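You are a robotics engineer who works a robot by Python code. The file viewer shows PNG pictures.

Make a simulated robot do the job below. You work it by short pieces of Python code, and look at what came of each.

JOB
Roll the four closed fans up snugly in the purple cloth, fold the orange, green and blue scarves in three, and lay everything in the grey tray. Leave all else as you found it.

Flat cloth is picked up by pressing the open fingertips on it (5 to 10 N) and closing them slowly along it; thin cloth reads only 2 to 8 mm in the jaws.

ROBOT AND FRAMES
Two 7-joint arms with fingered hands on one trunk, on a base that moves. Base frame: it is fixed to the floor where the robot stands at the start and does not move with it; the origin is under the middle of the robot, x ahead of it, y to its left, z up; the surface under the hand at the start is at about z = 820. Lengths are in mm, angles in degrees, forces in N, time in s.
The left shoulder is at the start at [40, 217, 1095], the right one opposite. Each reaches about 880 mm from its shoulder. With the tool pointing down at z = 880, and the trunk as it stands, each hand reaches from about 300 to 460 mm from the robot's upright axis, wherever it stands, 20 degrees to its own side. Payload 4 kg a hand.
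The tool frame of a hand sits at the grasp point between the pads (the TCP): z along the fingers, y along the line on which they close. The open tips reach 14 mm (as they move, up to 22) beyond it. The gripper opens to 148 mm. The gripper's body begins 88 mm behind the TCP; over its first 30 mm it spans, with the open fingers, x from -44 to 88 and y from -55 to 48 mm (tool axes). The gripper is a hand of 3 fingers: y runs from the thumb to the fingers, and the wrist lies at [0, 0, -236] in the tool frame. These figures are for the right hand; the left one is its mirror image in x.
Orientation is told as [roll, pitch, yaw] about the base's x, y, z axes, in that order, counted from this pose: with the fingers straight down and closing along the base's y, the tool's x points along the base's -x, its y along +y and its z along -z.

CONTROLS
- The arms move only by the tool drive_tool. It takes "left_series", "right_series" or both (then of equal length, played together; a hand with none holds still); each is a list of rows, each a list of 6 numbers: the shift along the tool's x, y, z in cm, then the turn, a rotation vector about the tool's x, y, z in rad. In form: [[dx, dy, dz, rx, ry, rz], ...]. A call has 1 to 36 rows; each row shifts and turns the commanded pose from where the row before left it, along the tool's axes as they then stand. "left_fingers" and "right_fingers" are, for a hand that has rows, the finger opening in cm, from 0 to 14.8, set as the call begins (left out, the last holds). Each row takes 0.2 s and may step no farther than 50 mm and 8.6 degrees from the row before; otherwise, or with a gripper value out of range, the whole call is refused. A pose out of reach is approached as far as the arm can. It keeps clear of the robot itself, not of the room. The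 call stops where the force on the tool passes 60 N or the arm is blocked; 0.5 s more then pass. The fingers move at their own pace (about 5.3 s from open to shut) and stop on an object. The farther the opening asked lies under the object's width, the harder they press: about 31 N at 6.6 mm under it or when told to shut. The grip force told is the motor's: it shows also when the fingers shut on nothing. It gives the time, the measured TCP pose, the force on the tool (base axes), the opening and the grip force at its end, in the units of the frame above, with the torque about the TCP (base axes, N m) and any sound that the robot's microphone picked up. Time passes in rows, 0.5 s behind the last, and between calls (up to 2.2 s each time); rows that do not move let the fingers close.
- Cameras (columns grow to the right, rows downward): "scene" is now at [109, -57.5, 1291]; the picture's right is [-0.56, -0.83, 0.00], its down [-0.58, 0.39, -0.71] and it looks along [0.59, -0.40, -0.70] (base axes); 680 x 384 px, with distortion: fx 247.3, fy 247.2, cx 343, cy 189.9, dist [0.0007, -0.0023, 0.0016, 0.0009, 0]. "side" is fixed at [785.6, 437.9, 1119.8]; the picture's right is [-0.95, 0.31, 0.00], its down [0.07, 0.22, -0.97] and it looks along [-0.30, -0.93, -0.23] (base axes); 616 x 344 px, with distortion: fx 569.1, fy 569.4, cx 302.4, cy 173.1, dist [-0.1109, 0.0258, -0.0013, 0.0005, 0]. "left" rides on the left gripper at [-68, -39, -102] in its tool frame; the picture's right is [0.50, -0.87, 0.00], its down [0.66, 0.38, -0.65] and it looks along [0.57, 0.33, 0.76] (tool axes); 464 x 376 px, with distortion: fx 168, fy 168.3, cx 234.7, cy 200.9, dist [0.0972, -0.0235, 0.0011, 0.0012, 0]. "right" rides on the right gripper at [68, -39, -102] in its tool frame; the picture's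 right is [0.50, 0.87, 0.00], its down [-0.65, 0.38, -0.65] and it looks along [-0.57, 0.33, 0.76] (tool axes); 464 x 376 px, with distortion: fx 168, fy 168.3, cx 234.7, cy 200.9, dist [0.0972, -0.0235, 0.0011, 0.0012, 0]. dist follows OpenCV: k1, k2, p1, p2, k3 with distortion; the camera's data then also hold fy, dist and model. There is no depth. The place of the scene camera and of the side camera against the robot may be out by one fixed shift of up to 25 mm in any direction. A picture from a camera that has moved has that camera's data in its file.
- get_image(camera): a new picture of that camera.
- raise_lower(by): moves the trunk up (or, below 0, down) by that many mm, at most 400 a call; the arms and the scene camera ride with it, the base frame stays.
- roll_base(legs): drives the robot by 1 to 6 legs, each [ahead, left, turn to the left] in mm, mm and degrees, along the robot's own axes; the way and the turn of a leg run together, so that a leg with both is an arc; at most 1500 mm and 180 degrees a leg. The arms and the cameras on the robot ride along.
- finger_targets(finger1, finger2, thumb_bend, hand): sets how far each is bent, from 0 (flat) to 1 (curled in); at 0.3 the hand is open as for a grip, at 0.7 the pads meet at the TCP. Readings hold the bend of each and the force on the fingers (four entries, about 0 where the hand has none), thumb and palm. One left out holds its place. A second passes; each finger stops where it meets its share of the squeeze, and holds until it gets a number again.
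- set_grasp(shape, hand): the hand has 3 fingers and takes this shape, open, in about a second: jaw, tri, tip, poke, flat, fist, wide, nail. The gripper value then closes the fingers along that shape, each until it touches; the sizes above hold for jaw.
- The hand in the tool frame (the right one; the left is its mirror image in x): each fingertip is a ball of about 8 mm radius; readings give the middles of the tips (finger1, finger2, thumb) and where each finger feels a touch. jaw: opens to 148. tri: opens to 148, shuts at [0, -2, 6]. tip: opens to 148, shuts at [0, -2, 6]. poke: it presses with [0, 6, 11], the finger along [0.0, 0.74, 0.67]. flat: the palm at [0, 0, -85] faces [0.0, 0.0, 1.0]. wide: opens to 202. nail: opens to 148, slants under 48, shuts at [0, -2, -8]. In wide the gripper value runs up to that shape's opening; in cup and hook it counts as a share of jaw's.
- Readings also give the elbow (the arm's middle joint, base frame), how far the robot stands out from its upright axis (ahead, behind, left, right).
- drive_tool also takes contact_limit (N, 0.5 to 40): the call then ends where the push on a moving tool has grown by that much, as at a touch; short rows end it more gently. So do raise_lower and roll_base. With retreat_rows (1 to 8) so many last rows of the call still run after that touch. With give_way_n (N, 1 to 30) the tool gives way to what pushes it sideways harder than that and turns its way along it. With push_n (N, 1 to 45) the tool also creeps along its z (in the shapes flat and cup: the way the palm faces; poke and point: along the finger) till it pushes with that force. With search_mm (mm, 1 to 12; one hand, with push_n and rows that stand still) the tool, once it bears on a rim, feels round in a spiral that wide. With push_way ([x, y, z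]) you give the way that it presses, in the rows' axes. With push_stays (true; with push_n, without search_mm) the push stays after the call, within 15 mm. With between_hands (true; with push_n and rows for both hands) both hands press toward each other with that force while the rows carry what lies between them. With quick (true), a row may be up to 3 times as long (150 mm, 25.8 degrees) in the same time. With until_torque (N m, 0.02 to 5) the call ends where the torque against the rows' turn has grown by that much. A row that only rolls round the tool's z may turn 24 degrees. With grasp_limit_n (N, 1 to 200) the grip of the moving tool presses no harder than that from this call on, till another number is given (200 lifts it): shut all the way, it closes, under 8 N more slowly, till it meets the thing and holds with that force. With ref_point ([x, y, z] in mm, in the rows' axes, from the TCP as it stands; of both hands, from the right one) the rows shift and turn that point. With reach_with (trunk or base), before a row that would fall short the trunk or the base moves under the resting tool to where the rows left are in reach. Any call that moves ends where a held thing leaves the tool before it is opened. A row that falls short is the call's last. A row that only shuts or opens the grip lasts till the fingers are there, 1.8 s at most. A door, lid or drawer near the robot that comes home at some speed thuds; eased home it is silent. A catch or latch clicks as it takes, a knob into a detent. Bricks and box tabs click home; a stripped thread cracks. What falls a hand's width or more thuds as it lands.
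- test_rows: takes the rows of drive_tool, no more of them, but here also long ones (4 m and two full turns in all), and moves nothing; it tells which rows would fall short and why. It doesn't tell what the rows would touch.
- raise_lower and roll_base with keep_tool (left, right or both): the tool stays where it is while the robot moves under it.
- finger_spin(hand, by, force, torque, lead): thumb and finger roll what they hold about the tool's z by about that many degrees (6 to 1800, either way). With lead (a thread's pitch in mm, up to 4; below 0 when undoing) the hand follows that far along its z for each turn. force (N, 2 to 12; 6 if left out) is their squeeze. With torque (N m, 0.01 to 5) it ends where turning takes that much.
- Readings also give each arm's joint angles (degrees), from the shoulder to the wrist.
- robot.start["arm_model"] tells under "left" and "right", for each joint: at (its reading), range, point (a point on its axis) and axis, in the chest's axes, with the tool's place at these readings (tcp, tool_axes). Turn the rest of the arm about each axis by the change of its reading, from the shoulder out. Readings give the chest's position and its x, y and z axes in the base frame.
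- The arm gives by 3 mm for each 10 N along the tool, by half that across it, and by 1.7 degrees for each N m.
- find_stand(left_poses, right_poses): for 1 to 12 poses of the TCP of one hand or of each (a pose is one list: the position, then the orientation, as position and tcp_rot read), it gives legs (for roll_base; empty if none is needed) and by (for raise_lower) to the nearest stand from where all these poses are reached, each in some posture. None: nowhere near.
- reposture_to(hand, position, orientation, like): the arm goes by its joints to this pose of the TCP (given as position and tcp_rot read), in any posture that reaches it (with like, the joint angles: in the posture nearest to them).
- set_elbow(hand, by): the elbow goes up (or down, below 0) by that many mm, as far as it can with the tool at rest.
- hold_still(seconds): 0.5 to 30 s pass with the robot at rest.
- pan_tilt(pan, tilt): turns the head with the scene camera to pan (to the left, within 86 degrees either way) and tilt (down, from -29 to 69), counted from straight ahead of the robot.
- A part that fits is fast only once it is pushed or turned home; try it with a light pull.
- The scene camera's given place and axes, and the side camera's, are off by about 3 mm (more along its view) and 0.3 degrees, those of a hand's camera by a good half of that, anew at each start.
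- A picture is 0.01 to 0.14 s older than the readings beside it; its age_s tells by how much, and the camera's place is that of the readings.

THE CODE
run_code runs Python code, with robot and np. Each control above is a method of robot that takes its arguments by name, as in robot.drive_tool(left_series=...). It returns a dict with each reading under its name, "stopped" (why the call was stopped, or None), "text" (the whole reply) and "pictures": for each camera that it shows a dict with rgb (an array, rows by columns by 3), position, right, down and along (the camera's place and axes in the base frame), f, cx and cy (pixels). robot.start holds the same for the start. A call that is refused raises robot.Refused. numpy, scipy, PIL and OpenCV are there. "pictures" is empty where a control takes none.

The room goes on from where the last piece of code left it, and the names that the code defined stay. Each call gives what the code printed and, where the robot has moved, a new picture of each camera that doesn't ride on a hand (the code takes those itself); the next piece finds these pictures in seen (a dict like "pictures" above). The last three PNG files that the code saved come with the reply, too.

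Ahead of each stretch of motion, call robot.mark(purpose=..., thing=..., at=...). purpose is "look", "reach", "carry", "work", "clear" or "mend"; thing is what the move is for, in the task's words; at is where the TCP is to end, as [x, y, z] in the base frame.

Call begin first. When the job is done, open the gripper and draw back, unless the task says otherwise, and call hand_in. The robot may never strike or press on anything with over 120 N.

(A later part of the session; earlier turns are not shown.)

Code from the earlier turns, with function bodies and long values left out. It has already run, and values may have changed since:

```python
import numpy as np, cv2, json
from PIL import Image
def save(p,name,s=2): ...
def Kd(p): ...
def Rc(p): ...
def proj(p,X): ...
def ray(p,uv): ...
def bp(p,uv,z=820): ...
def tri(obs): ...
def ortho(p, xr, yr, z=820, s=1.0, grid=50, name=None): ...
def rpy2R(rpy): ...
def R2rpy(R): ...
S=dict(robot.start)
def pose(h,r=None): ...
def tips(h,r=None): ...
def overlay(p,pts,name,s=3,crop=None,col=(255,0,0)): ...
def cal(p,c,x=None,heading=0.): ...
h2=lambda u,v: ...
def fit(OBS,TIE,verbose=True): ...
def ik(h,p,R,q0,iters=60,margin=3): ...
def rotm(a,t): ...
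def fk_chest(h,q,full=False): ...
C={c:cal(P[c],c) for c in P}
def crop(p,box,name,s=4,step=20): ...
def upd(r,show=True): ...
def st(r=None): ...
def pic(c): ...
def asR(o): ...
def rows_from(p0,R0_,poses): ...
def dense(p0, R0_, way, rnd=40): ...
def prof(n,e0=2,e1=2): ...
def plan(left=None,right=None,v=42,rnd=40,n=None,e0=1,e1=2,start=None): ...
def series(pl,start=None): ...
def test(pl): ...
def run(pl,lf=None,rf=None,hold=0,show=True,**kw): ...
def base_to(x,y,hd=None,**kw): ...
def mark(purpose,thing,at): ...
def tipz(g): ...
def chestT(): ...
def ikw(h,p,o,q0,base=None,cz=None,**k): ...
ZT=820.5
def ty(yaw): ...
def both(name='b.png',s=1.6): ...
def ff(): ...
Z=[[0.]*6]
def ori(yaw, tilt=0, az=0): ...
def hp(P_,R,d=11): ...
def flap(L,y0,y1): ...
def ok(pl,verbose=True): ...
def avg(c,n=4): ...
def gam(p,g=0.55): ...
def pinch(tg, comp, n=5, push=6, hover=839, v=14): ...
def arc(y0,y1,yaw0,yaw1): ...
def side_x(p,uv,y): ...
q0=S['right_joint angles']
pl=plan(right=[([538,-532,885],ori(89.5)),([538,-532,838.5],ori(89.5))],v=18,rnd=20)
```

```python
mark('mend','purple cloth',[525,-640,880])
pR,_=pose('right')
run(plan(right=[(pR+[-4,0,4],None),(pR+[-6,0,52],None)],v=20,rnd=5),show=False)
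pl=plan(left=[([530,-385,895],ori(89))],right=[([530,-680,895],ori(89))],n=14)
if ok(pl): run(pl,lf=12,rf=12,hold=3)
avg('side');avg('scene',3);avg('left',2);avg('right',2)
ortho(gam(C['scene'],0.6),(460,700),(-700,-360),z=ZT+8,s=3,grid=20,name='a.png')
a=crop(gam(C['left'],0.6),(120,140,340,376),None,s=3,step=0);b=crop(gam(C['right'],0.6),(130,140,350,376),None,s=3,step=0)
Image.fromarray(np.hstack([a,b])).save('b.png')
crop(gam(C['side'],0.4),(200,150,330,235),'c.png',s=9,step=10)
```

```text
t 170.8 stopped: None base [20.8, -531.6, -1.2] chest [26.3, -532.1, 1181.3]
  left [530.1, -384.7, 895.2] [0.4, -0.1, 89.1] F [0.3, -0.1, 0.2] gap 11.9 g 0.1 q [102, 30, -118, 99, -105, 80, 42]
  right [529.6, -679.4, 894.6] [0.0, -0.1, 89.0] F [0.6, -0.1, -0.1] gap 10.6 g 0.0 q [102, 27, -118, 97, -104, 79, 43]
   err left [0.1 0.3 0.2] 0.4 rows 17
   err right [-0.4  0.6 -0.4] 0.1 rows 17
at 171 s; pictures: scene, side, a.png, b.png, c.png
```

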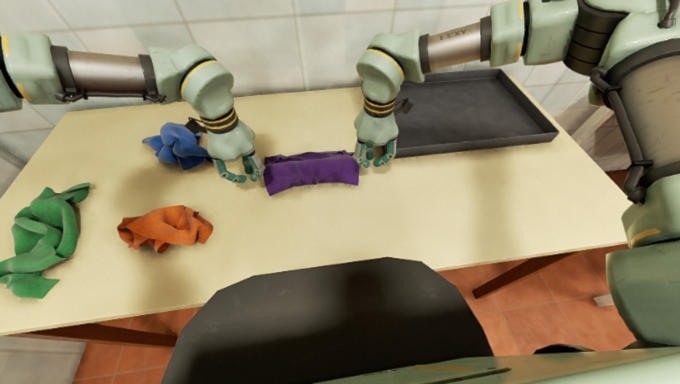

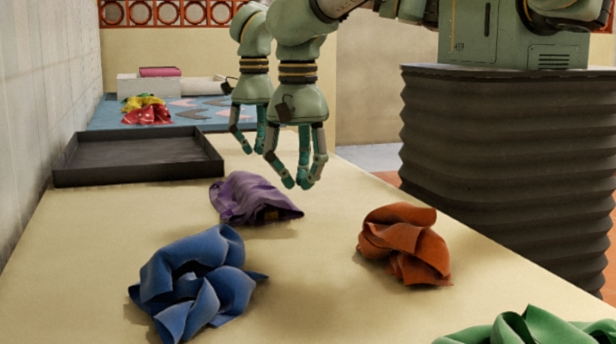

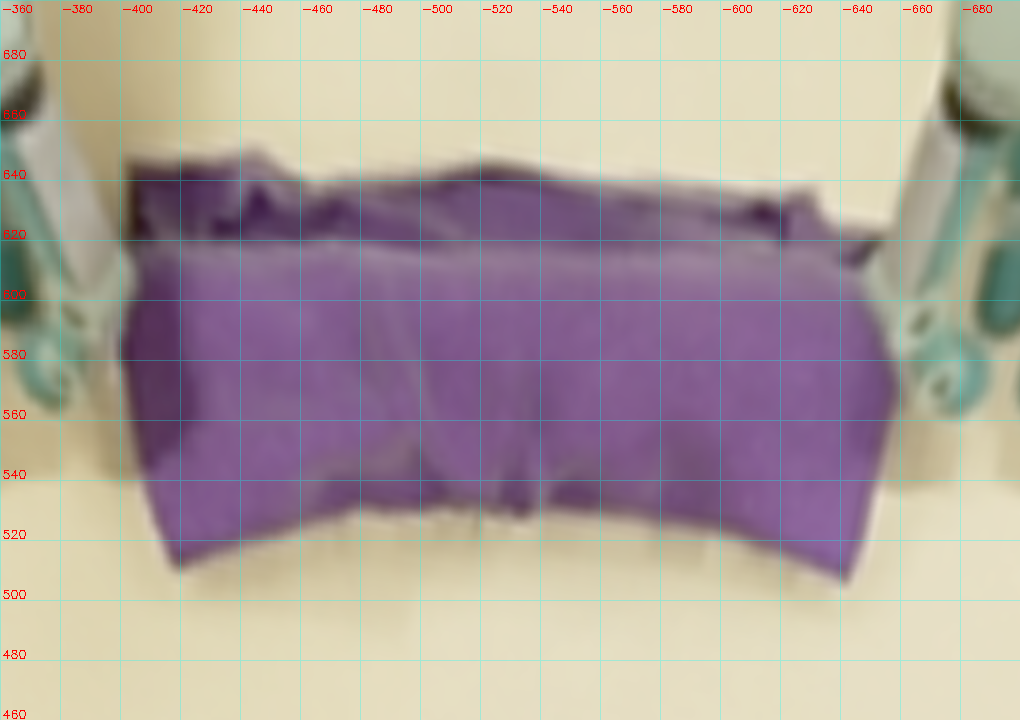

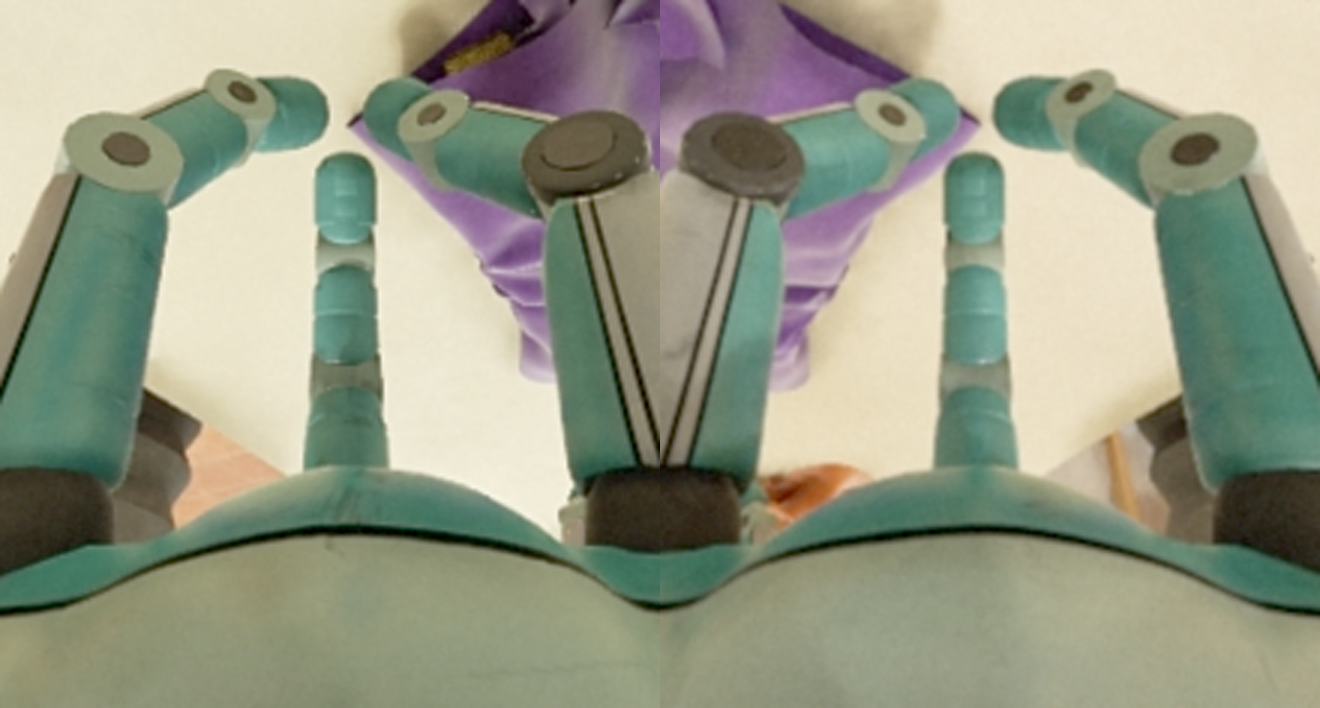

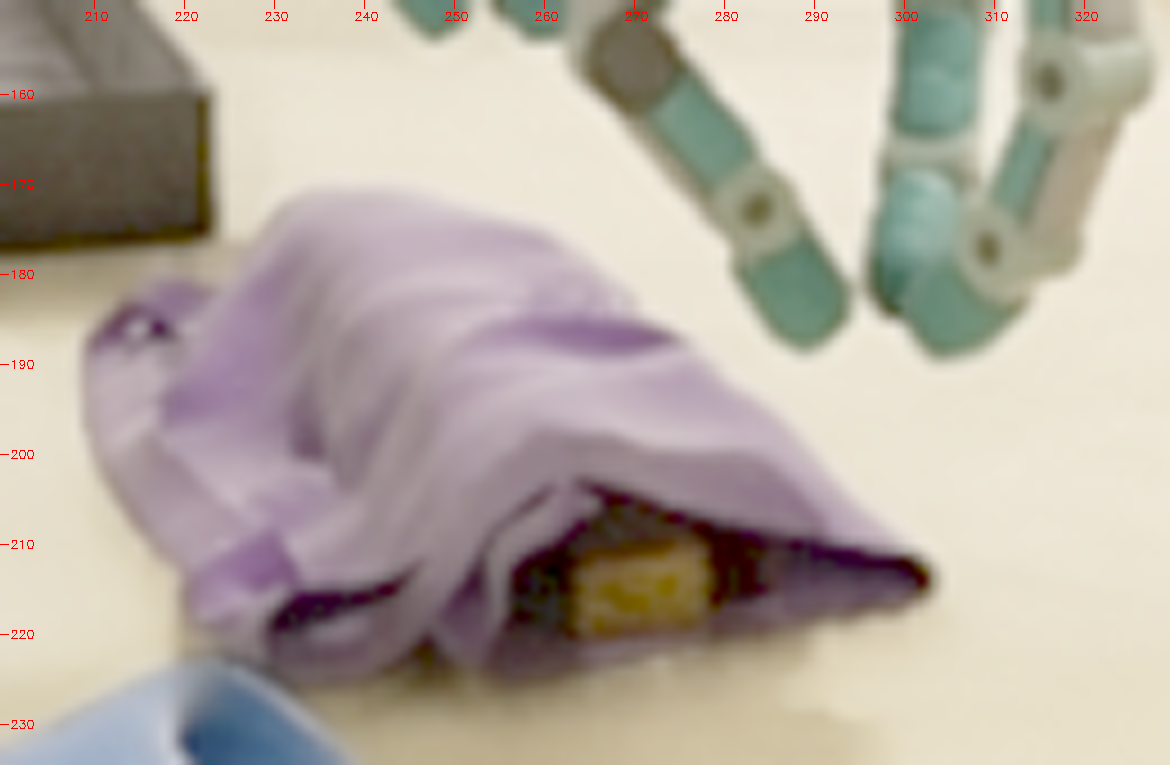

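```python
mark('mend','purple cloth',[519,-410,837])
pl=plan(left=[([513,-434,862],ori(150)),([513,-434,840],ori(150))],right=[([509,-627,862],ori(30)),([509,-627,840],ori(30))],v=40,rnd=15)
if ok(pl): run(pl,show=False)
upd(robot.drive_tool(left_series=Z*4,right_series=Z*4,push_n=3.5))
pL,_=pose('left');pR,_=pose('right')
run(plan(left=[(pL+[4,25,0],None)],right=[(pR+[6,-23,0],None)],n=6,e0=1,e1=1),push_n=3.5)
pL,_=pose('left');pR,_=pose('right')
run(plan(left=[(pL+[0,2,50],None),([575,-395,895],None)],right=[(pR+[0,-2,50],None),([575,-668,895],None)],v=28,rnd=20),show=False)
avg('side');avg('scene',3);avg('left',2);avg('right',2)
ortho(gam(C['scene'],0.6),(460,700),(-700,-360),z=ZT+8,s=3,grid=20,name='a.png')
a=ortho(gam(C['left'],0.6),(480,700),(-540,-360),z=ZT+4,s=3.5,grid=20);b=ortho(gam(C['right'],0.6),(480,700),(-700,-520),z=ZT+4,s=3.5,grid=20)
Image.fromarray(np.hstack([a,b])).save('b.png')
crop(gam(C['side'],0.4),(200,150,330,235),'c.png',s=9,step=10)
```

```text
t 174.8 stopped: None base [20.8, -531.6, -1.2] chest [25.8, -532.1, 1182.5]
  left [513.1, -434.1, 836.1] [-0.2, 0.2, 149.8] F [0.0, 0.4, 1.9] gap 12.1 g 0.1 q [91, 25, -112, 98, -116, 81, 111]
  right [509.3, -627.7, 836.9] [-0.1, 0.0, 30.0] F [0.8, -0.5, 3.1] gap 11.0 g 0.0 q [92, 22, -113, 97, -114, 80, 111]
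t 176.8 stopped: None base [20.8, -531.6, -1.2] chest [25.4, -532.2, 1182.5]
  left [516.5, -410.1, 835.9] [-0.1, 0.2, 149.6] F [-0.3, -2.2, 3.3] gap 12.1 g 0.1 q [91, 28, -112, 99, -116, 81, 109]
  right [515.0, -649.8, 836.9] [0.0, 0.0, 30.1] F [0.0, 1.9, 2.6] gap 12.2 g 0.0 q [92, 24, -114, 97, -113, 79, 108]
   err left [-0.6 -1.  -0.2] 0.2 rows 6
   err right [-0.3  0.9  0. ] 0.1 rows 6
at 179 s; pictures: scene, side, a.png, b.png, c.png
```

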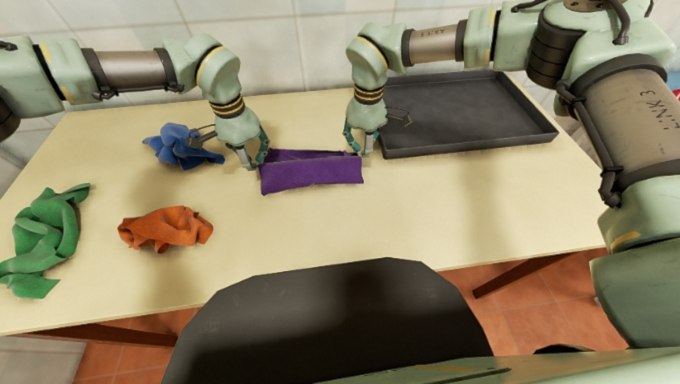

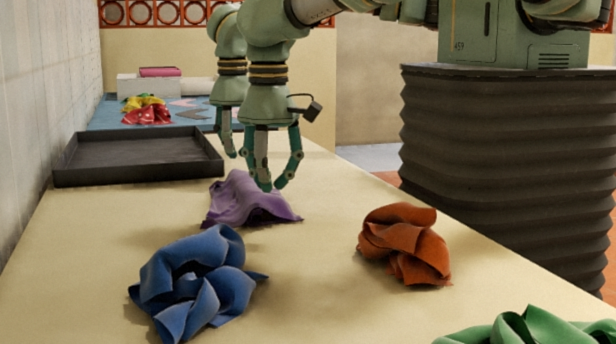

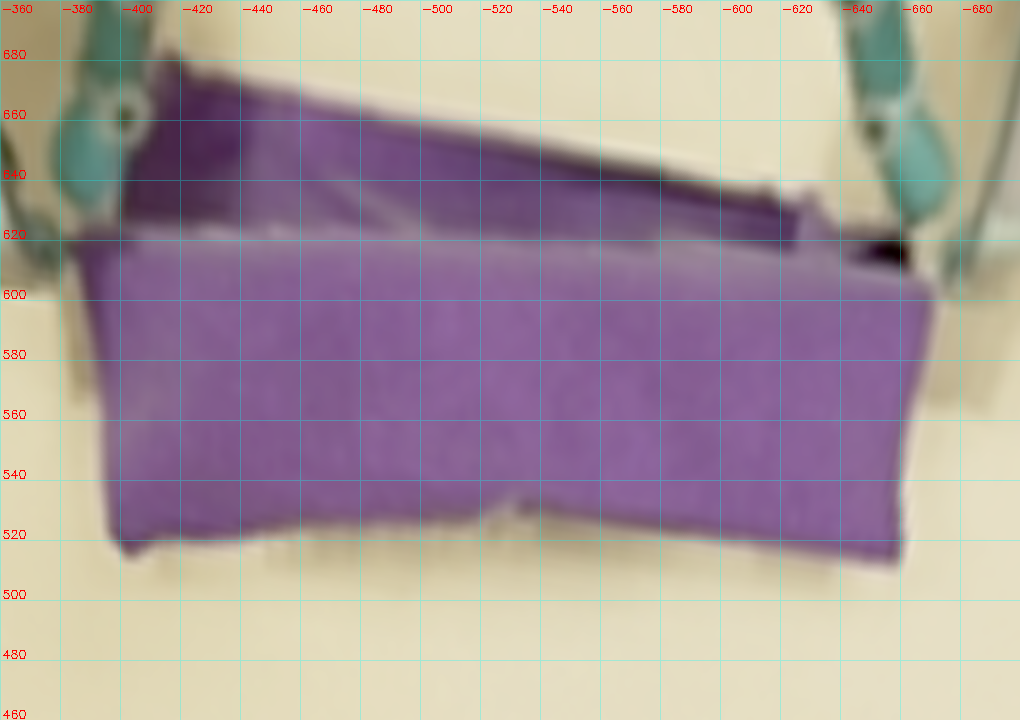

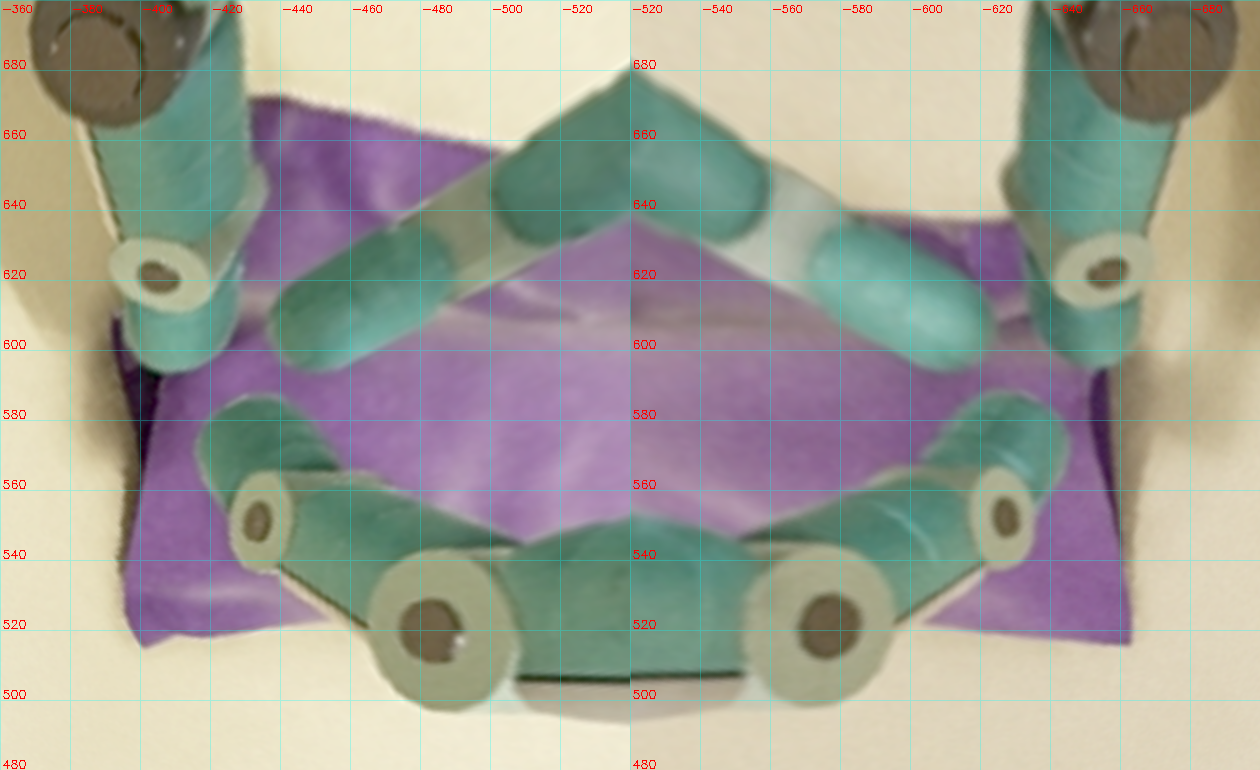

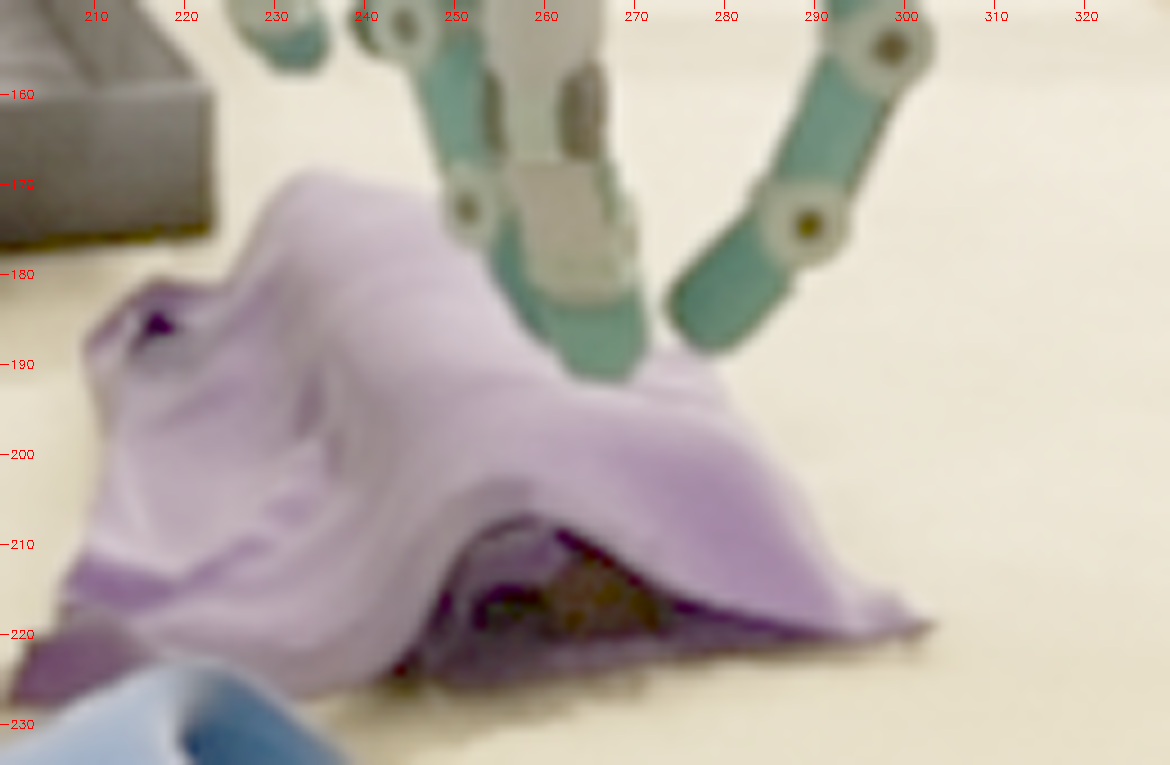

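```python
mark('work','purple cloth',[678,-422,837])
pl=plan(left=[([641,-428,880],ori(89)),([641,-428,840],ori(89))],right=[([633,-606,880],ori(89)),([633,-606,840],ori(89))],v=36,rnd=20)
st0={h:pl[h][-1] for h in pl}
full={'left':pl['left']+[(np.array([679,-422,837.]),ori(89,10))],'right':pl['right']+[(np.array([677,-614,837.]),ori(89,10))]}
if ok(full):
    run(pl,show=False)
    upd(robot.drive_tool(left_series=Z*4,right_series=Z*4,push_n=3))
    pL,_=pose('left');pR,_=pose('right')
    run(plan(left=[(pL+[39,6,1],ori(89,10))],right=[(pR+[45,-8,1],ori(89,10))],n=9,e0=1,e1=1),push_n=3)
avg('side');avg('scene',3)
ortho(gam(C['scene'],0.6),(480,740),(-700,-360),z=ZT+8,s=3,grid=20,name='a.png')
both('b.png')
crop(gam(C['side'],0.4),(180,150,320,235),'c.png',s=9,step=10)
```

```text
t 183.1 stopped: None base [20.8, -531.6, -1.2] chest [26.6, -532.1, 1182.5]
  left [641.5, -428.4, 836.1] [0.0, 0.3, 89.1] F [0.3, 0.1, 0.5] gap 12.4 g 0.0 q [89, 13, -113, 58, -101, 82, 20]
  right [634.7, -605.7, 836.7] [-0.5, 0.2, 89.0] F [0.2, -0.5, 3.0] gap 12.6 g 0.0 q [89, 7, -115, 55, -100, 82, 23]
t 185.6 stopped: None base [20.8, -531.6, -1.2] chest [26.3, -532.1, 1182.5]
  left [680.6, -422.2, 837.1] [-10.0, -0.5, 88.9] F [-1.4, -0.9, 2.8] gap 11.5 g 0.0 q [89, 14, -113, 59, -107, 74, 26]
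  right [679.5, -614.2, 838.0] [-9.8, -0.3, 89.0] F [-0.1, 1.3, 1.6] gap 12.8 g 0.1 q [89, 7, -114, 53, -104, 74, 26]
   err left [0.1 0.2 0. ] 0.3 rows 9
   err right [-0.2 -0.5  0.3] 0.2 rows 9
at 186 s; pictures: scene, side, a.png, b.png, c.png
```

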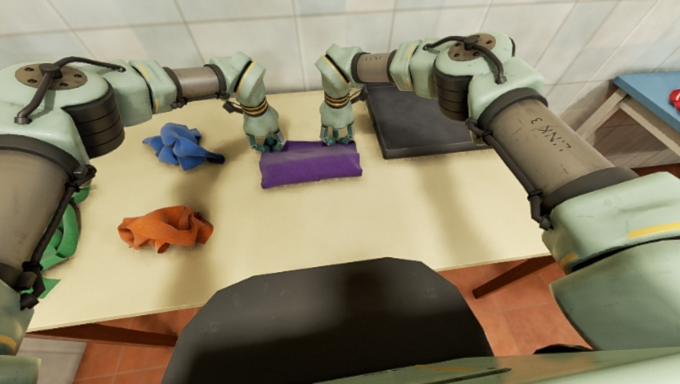

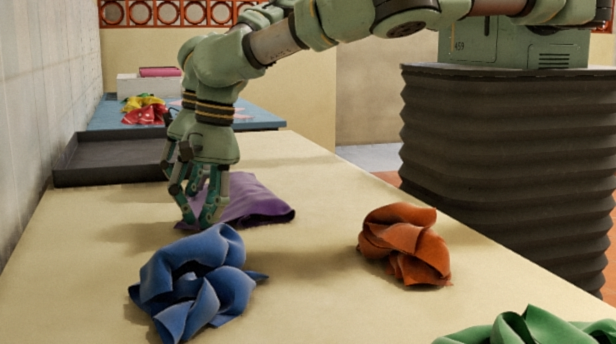

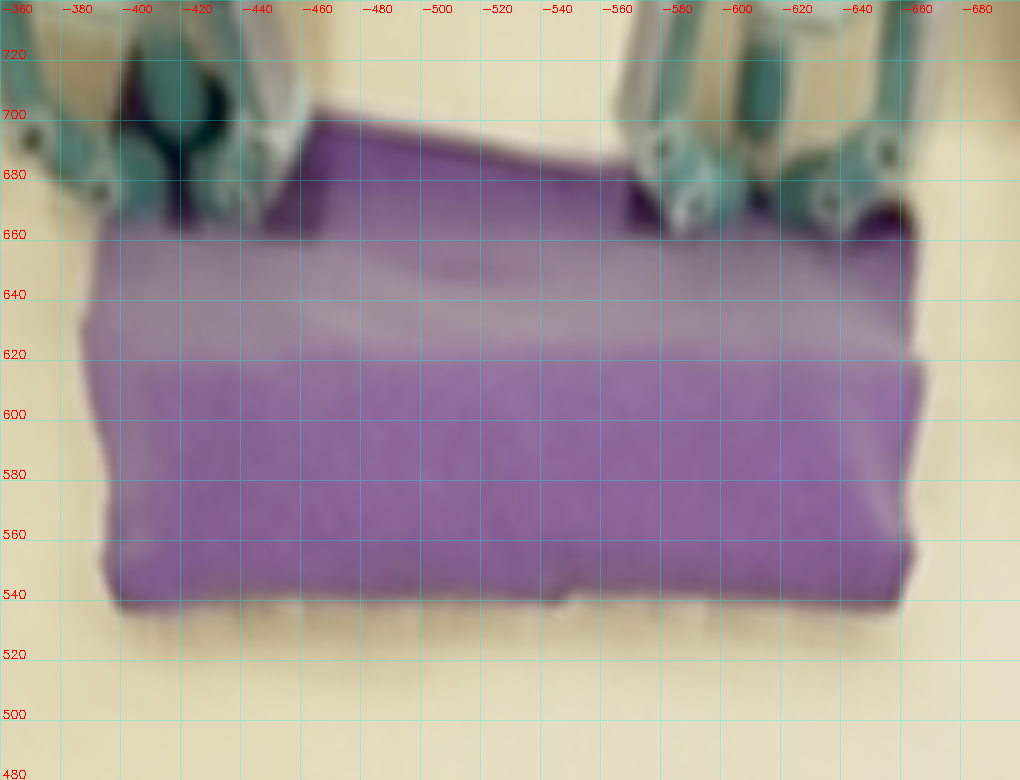

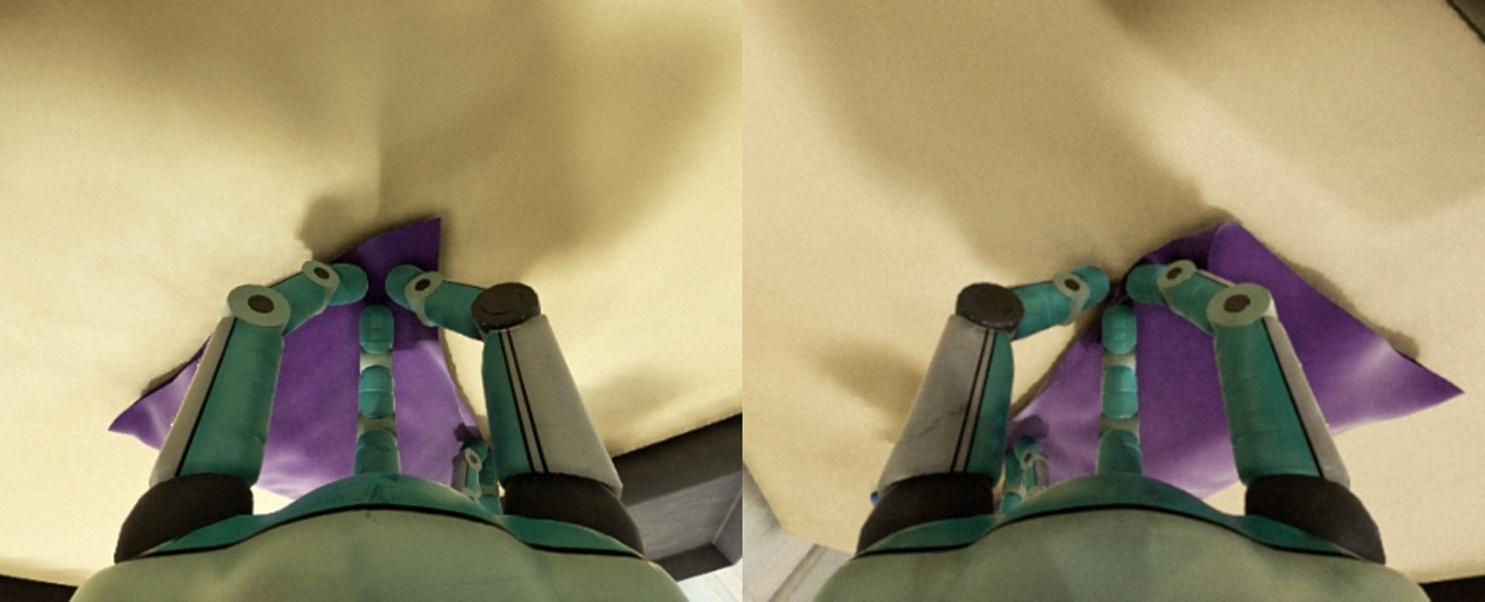

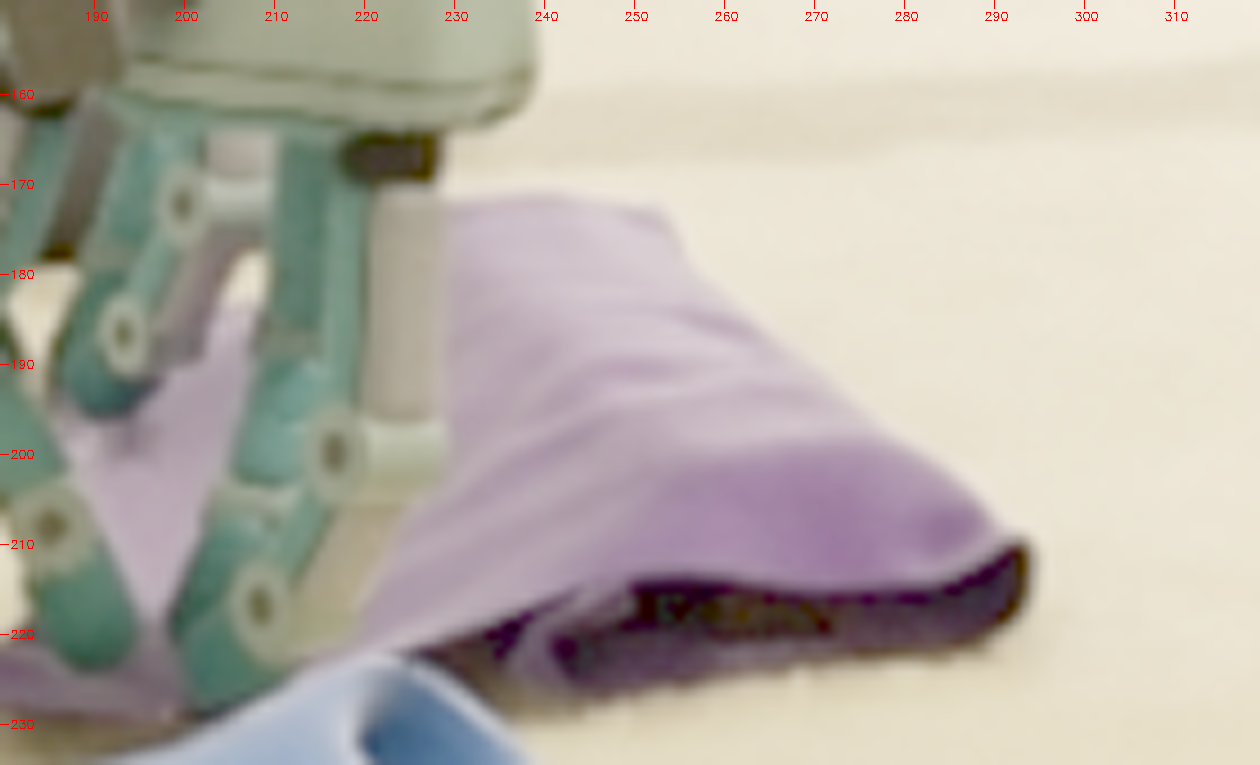

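```python
mark('clear','purple cloth',[640,-330,920])
pL,RL=pose('left');pR,RR=pose('right')
pl=plan(left=[(pL+[0,0,55],None),([600,-300,930],ori(89))],right=[(pR+[0,0,55],None),([575,-534,930],ori(89))],v=26,rnd=25,e0=2)
if ok(pl): run(pl,rf=118,hold=6)
avg('side');avg('scene',3);avg('left',3);avg('right',3)
ortho(gam(C['scene'],0.6),(480,740),(-700,-360),z=ZT+8,s=3,grid=20,name='a.png')
a=crop(gam(C['left'],0.5),(190,130,340,300),None,s=5,step=0);b=crop(gam(C['right'],0.6),(110,0,400,283),None,s=3,step=0)
Image.fromarray(np.hstack([a[:849],b[:849]])).save('b.png')
crop(gam(C['side'],0.4),(170,150,310,235),'c.png',s=9,step=10)
```

```text
t 189.5 stopped: None base [20.8, -531.6, -1.2] chest [26.7, -531.0, 1182.5]
  left [599.5, -299.2, 928.5] [-0.1, 0.4, 89.2] F [0.5, -0.5, -0.4] gap 12.4 g 0.1 q [103, 35, -116, 82, -102, 87, 17]
  right [574.6, -533.2, 929.5] [-0.1, -0.1, 89.0] F [0.9, -0.4, -0.1] gap 115.7 g 0.1 q [100, 5, -111, 73, -100, 88, 38]
   err left [-0.5  0.8 -1.5] 0.5 rows 16
   err right [-0.4  0.8 -0.5] 0.1 rows 16
at 190 s; pictures: scene, side, a.png, b.png, c.png
```

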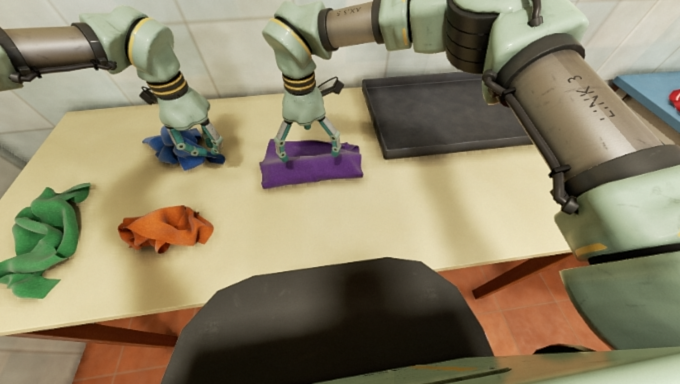

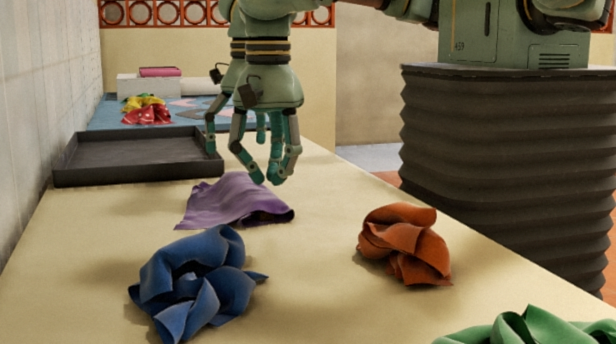

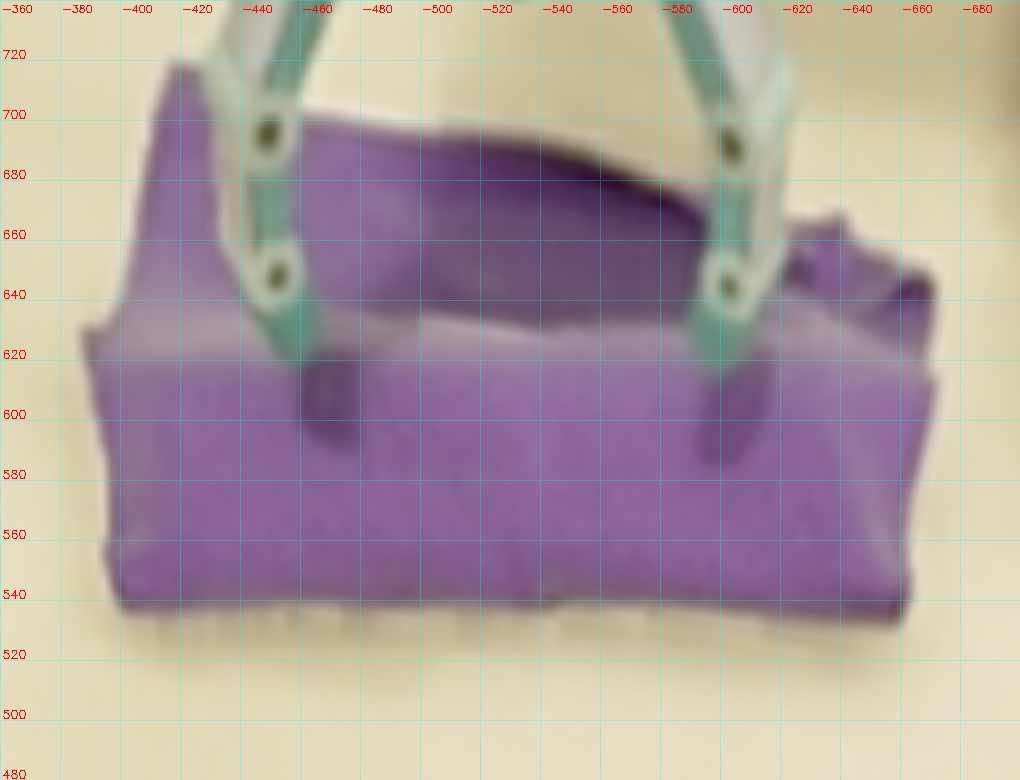

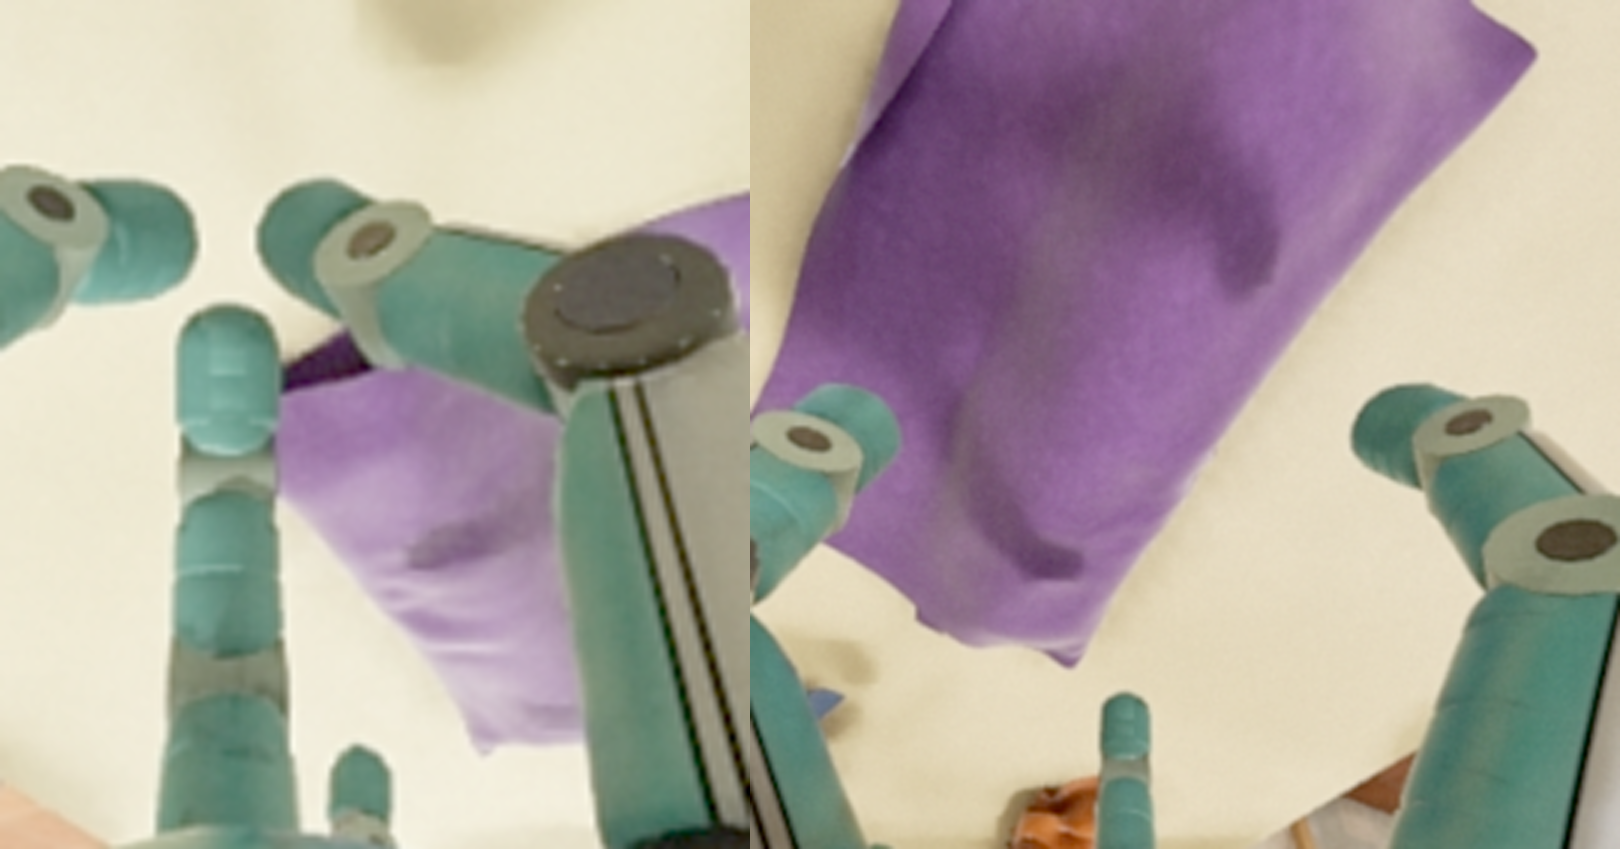

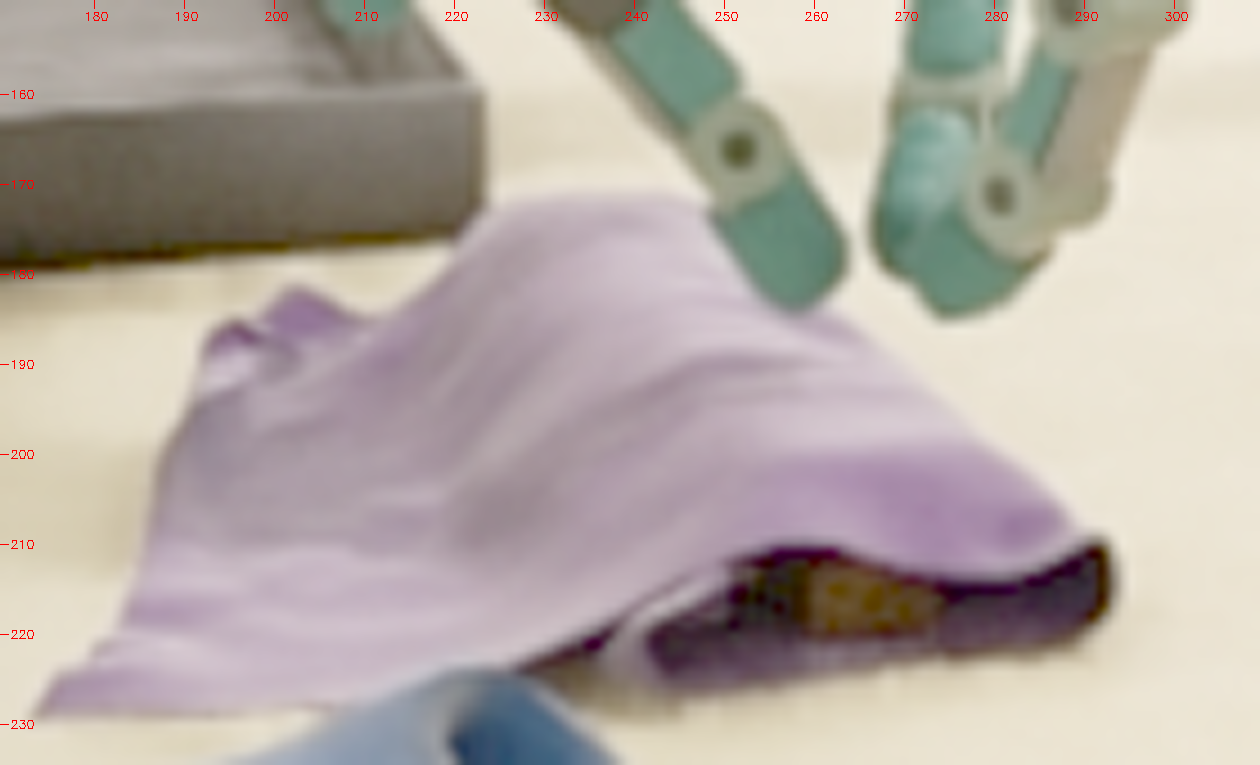

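```python
mark('reach','fans rolled in the purple cloth',[563,-532,838])
pl=plan(right=[([556,-532,880],ori(89.5)),([556,-532,845],ori(89.5)),([563,-532,838],ori(89.5))],v=18,rnd=10)
if ok(pl): run(pl,show=False)
print(tips('right'),S['right_bend'])
r=upd(robot.finger_targets(thumb_bend=0.68,hand='right'));ff();print(S['right_bend'],tips('right'))
print([l for l in r['text'].split('\n') if 'touch' in l or 'finger' in l])
crop(gam(avg('side'),0.4),(170,150,310,235),'c.png',s=9,step=10)
both('b.png')
```

```text
[[ 529.08477137 -591.06369196  831.4583216 ]
 [ 530.70070838 -475.07321004  831.95516325]
 [ 629.87969384 -534.91493751  832.08360444]] [0.38, 0.38, 0.39]
t 192.9 stopped: None base [20.8, -531.6, -1.2] chest [26.4, -531.0, 1182.5]
  left [598.6, -300.2, 928.9] [-0.1, 0.4, 89.2] F [0.6, -0.1, -0.1] gap 12.4 g 0.1 q [103, 35, -116, 82, -102, 87, 18]
  right [563.4, -532.9, 839.9] [-0.3, 0.0, 89.4] F [1.8, -0.1, 3.6] gap 79.0 g 0.4 q [91, 4, -114, 73, -105, 80, 44]
   left [0.0, 0.0, 0.0, 0.0, 0.0, 0.1] [[-12.7, 7.4, 4.9], [11.4, 6.9, 6.1], [-0.3, -13.9, 6.6]]
   right [0.4, 0.2, 0.0, 0.1, 0.1, 0.0] [[57.8, 37.1, 5.2], [-58.2, 36.4, 6.4], [-0.4, -37.1, 10.6]]
[0.37, 0.37, 0.59] [[ 525.72449914 -590.30861804  834.50581702]
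 [ 527.64546094 -474.32237434  833.30949865]
 [ 600.55714414 -532.88910099  829.49439956]]
['left_finger_gap: 12.4', 'left_finger forces: [0.0, 0.0, 0.0, 0.0, 0.0, 0.1]', 'left_fingertips: [[-12.7, 7.4, 4.9], [11.4, 6.9, 6.1], [-0.3, -13.9, 6.6]]', 'right_finger_gap: 79.0', 'right_shape: fingers', 'right_finger forces: [0.4, 0.2, 0.0, 0.1, 0.1, 0.0]', 'right_fingertips: [[57.8, 37.1, 5.2], [-58.2, 36.4, 6.4], [-0.4, -37.1, 10.6]]', 'right_touch: [[57.9, 28.9, 6.2], -, -]']
at 194 s; pictures: scene, side, c.png, b.png
```

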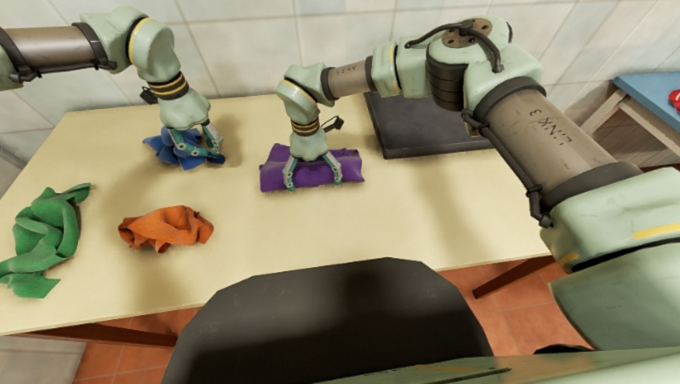

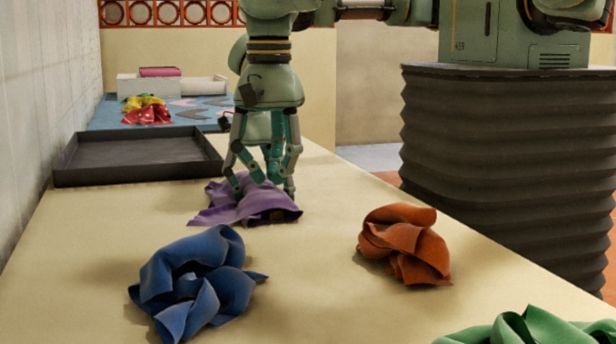

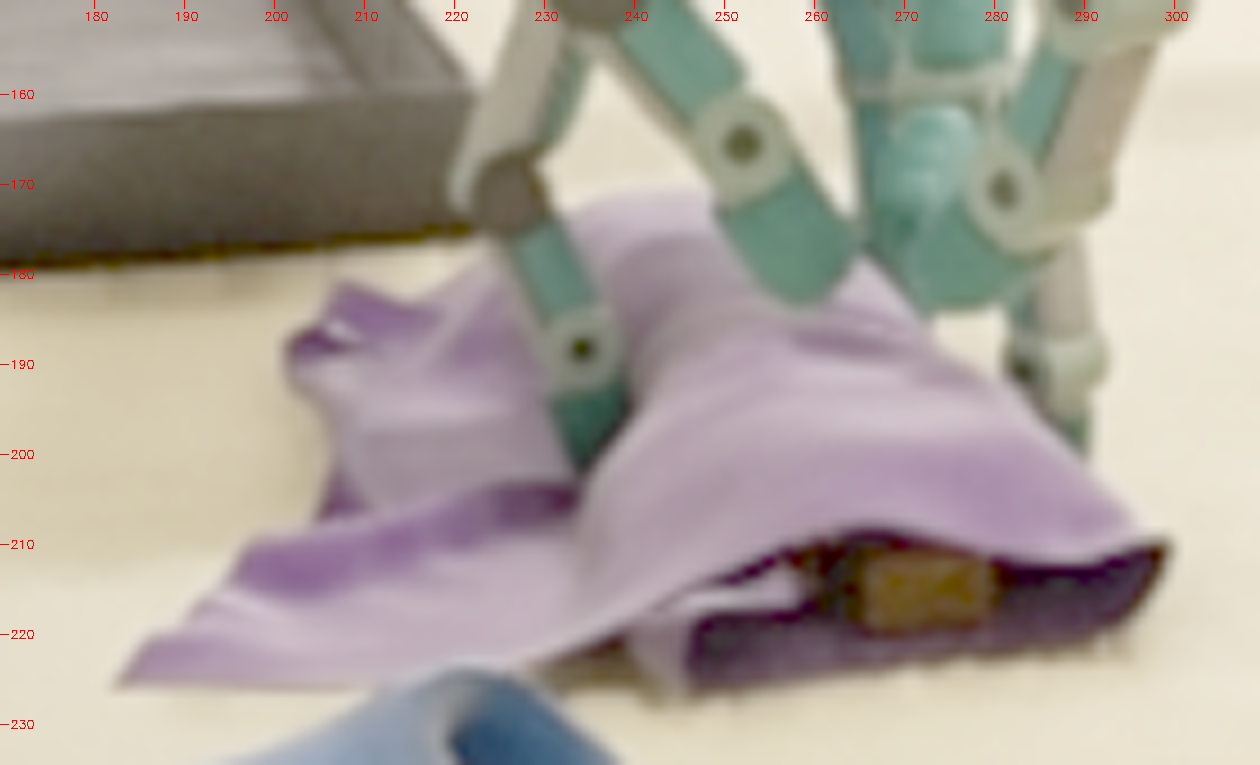

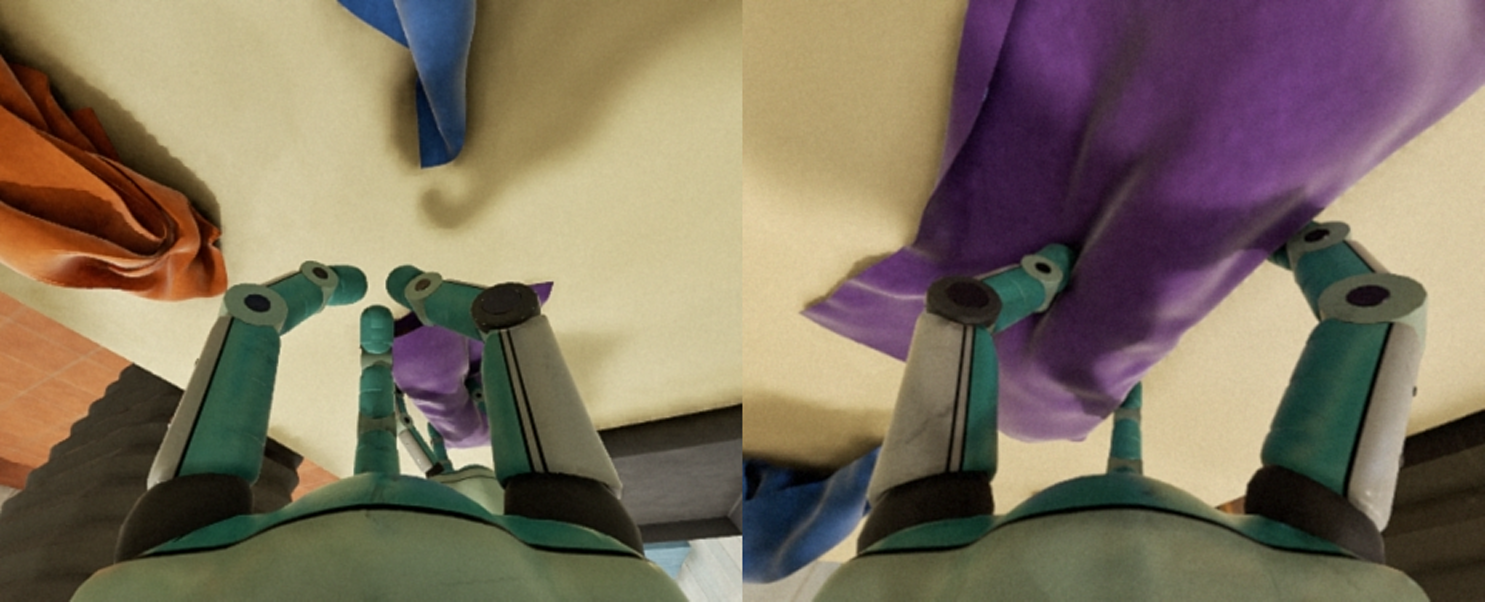

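```python
mark('carry','fans rolled in the purple cloth',[566,-533,858])
p,R=pose('right')
r=run(plan(right=[(p+[2,0,18],None)],v=4,e0=2,e1=1),hold=2);ff();print(S['right_bend'],S.get('right_touch'),S.get('right_mean force'))
crop(gam(avg('side'),0.4),(170,150,310,235),'c.png',s=9,step=10)
both('b.png')
```

```text
t 196.2 stopped: None base [20.8, -531.6, -1.2] chest [26.2, -531.0, 1182.5]
  left [598.4, -300.3, 929.2] [-0.1, 0.4, 89.2] F [0.5, -0.1, -0.3] gap 12.4 g 0.0 q [103, 35, -116, 82, -102, 87, 18]
  right [564.5, -533.2, 858.1] [-0.1, 0.0, 89.4] F [1.3, -0.1, 3.0] gap 69.3 g 3.4 q [93, 5, -113, 74, -103, 81, 43]
   err right [-0.9 -0.3  0.2] 0.2 rows 8
   left [0.0, 0.0, 0.1, 0.0, 0.1, 0.1] [[-12.7, 7.4, 4.9], [11.4, 6.9, 6.1], [-0.3, -13.9, 6.6]]
   right [0.4, 0.2, 0.0, 0.1, 5.3, 0.0] [[58.6, 39.6, 5.1], [-58.8, 38.9, 5.1], [-0.3, -22.2, 7.3]]
[0.36, 0.36, 0.64] [[58.6, 31.4, 8.2], None, [-3.4, -23.2, 15.2]] [1.18, 0.1, 2.44]
at 196 s; pictures: scene, side, c.png, b.png
```

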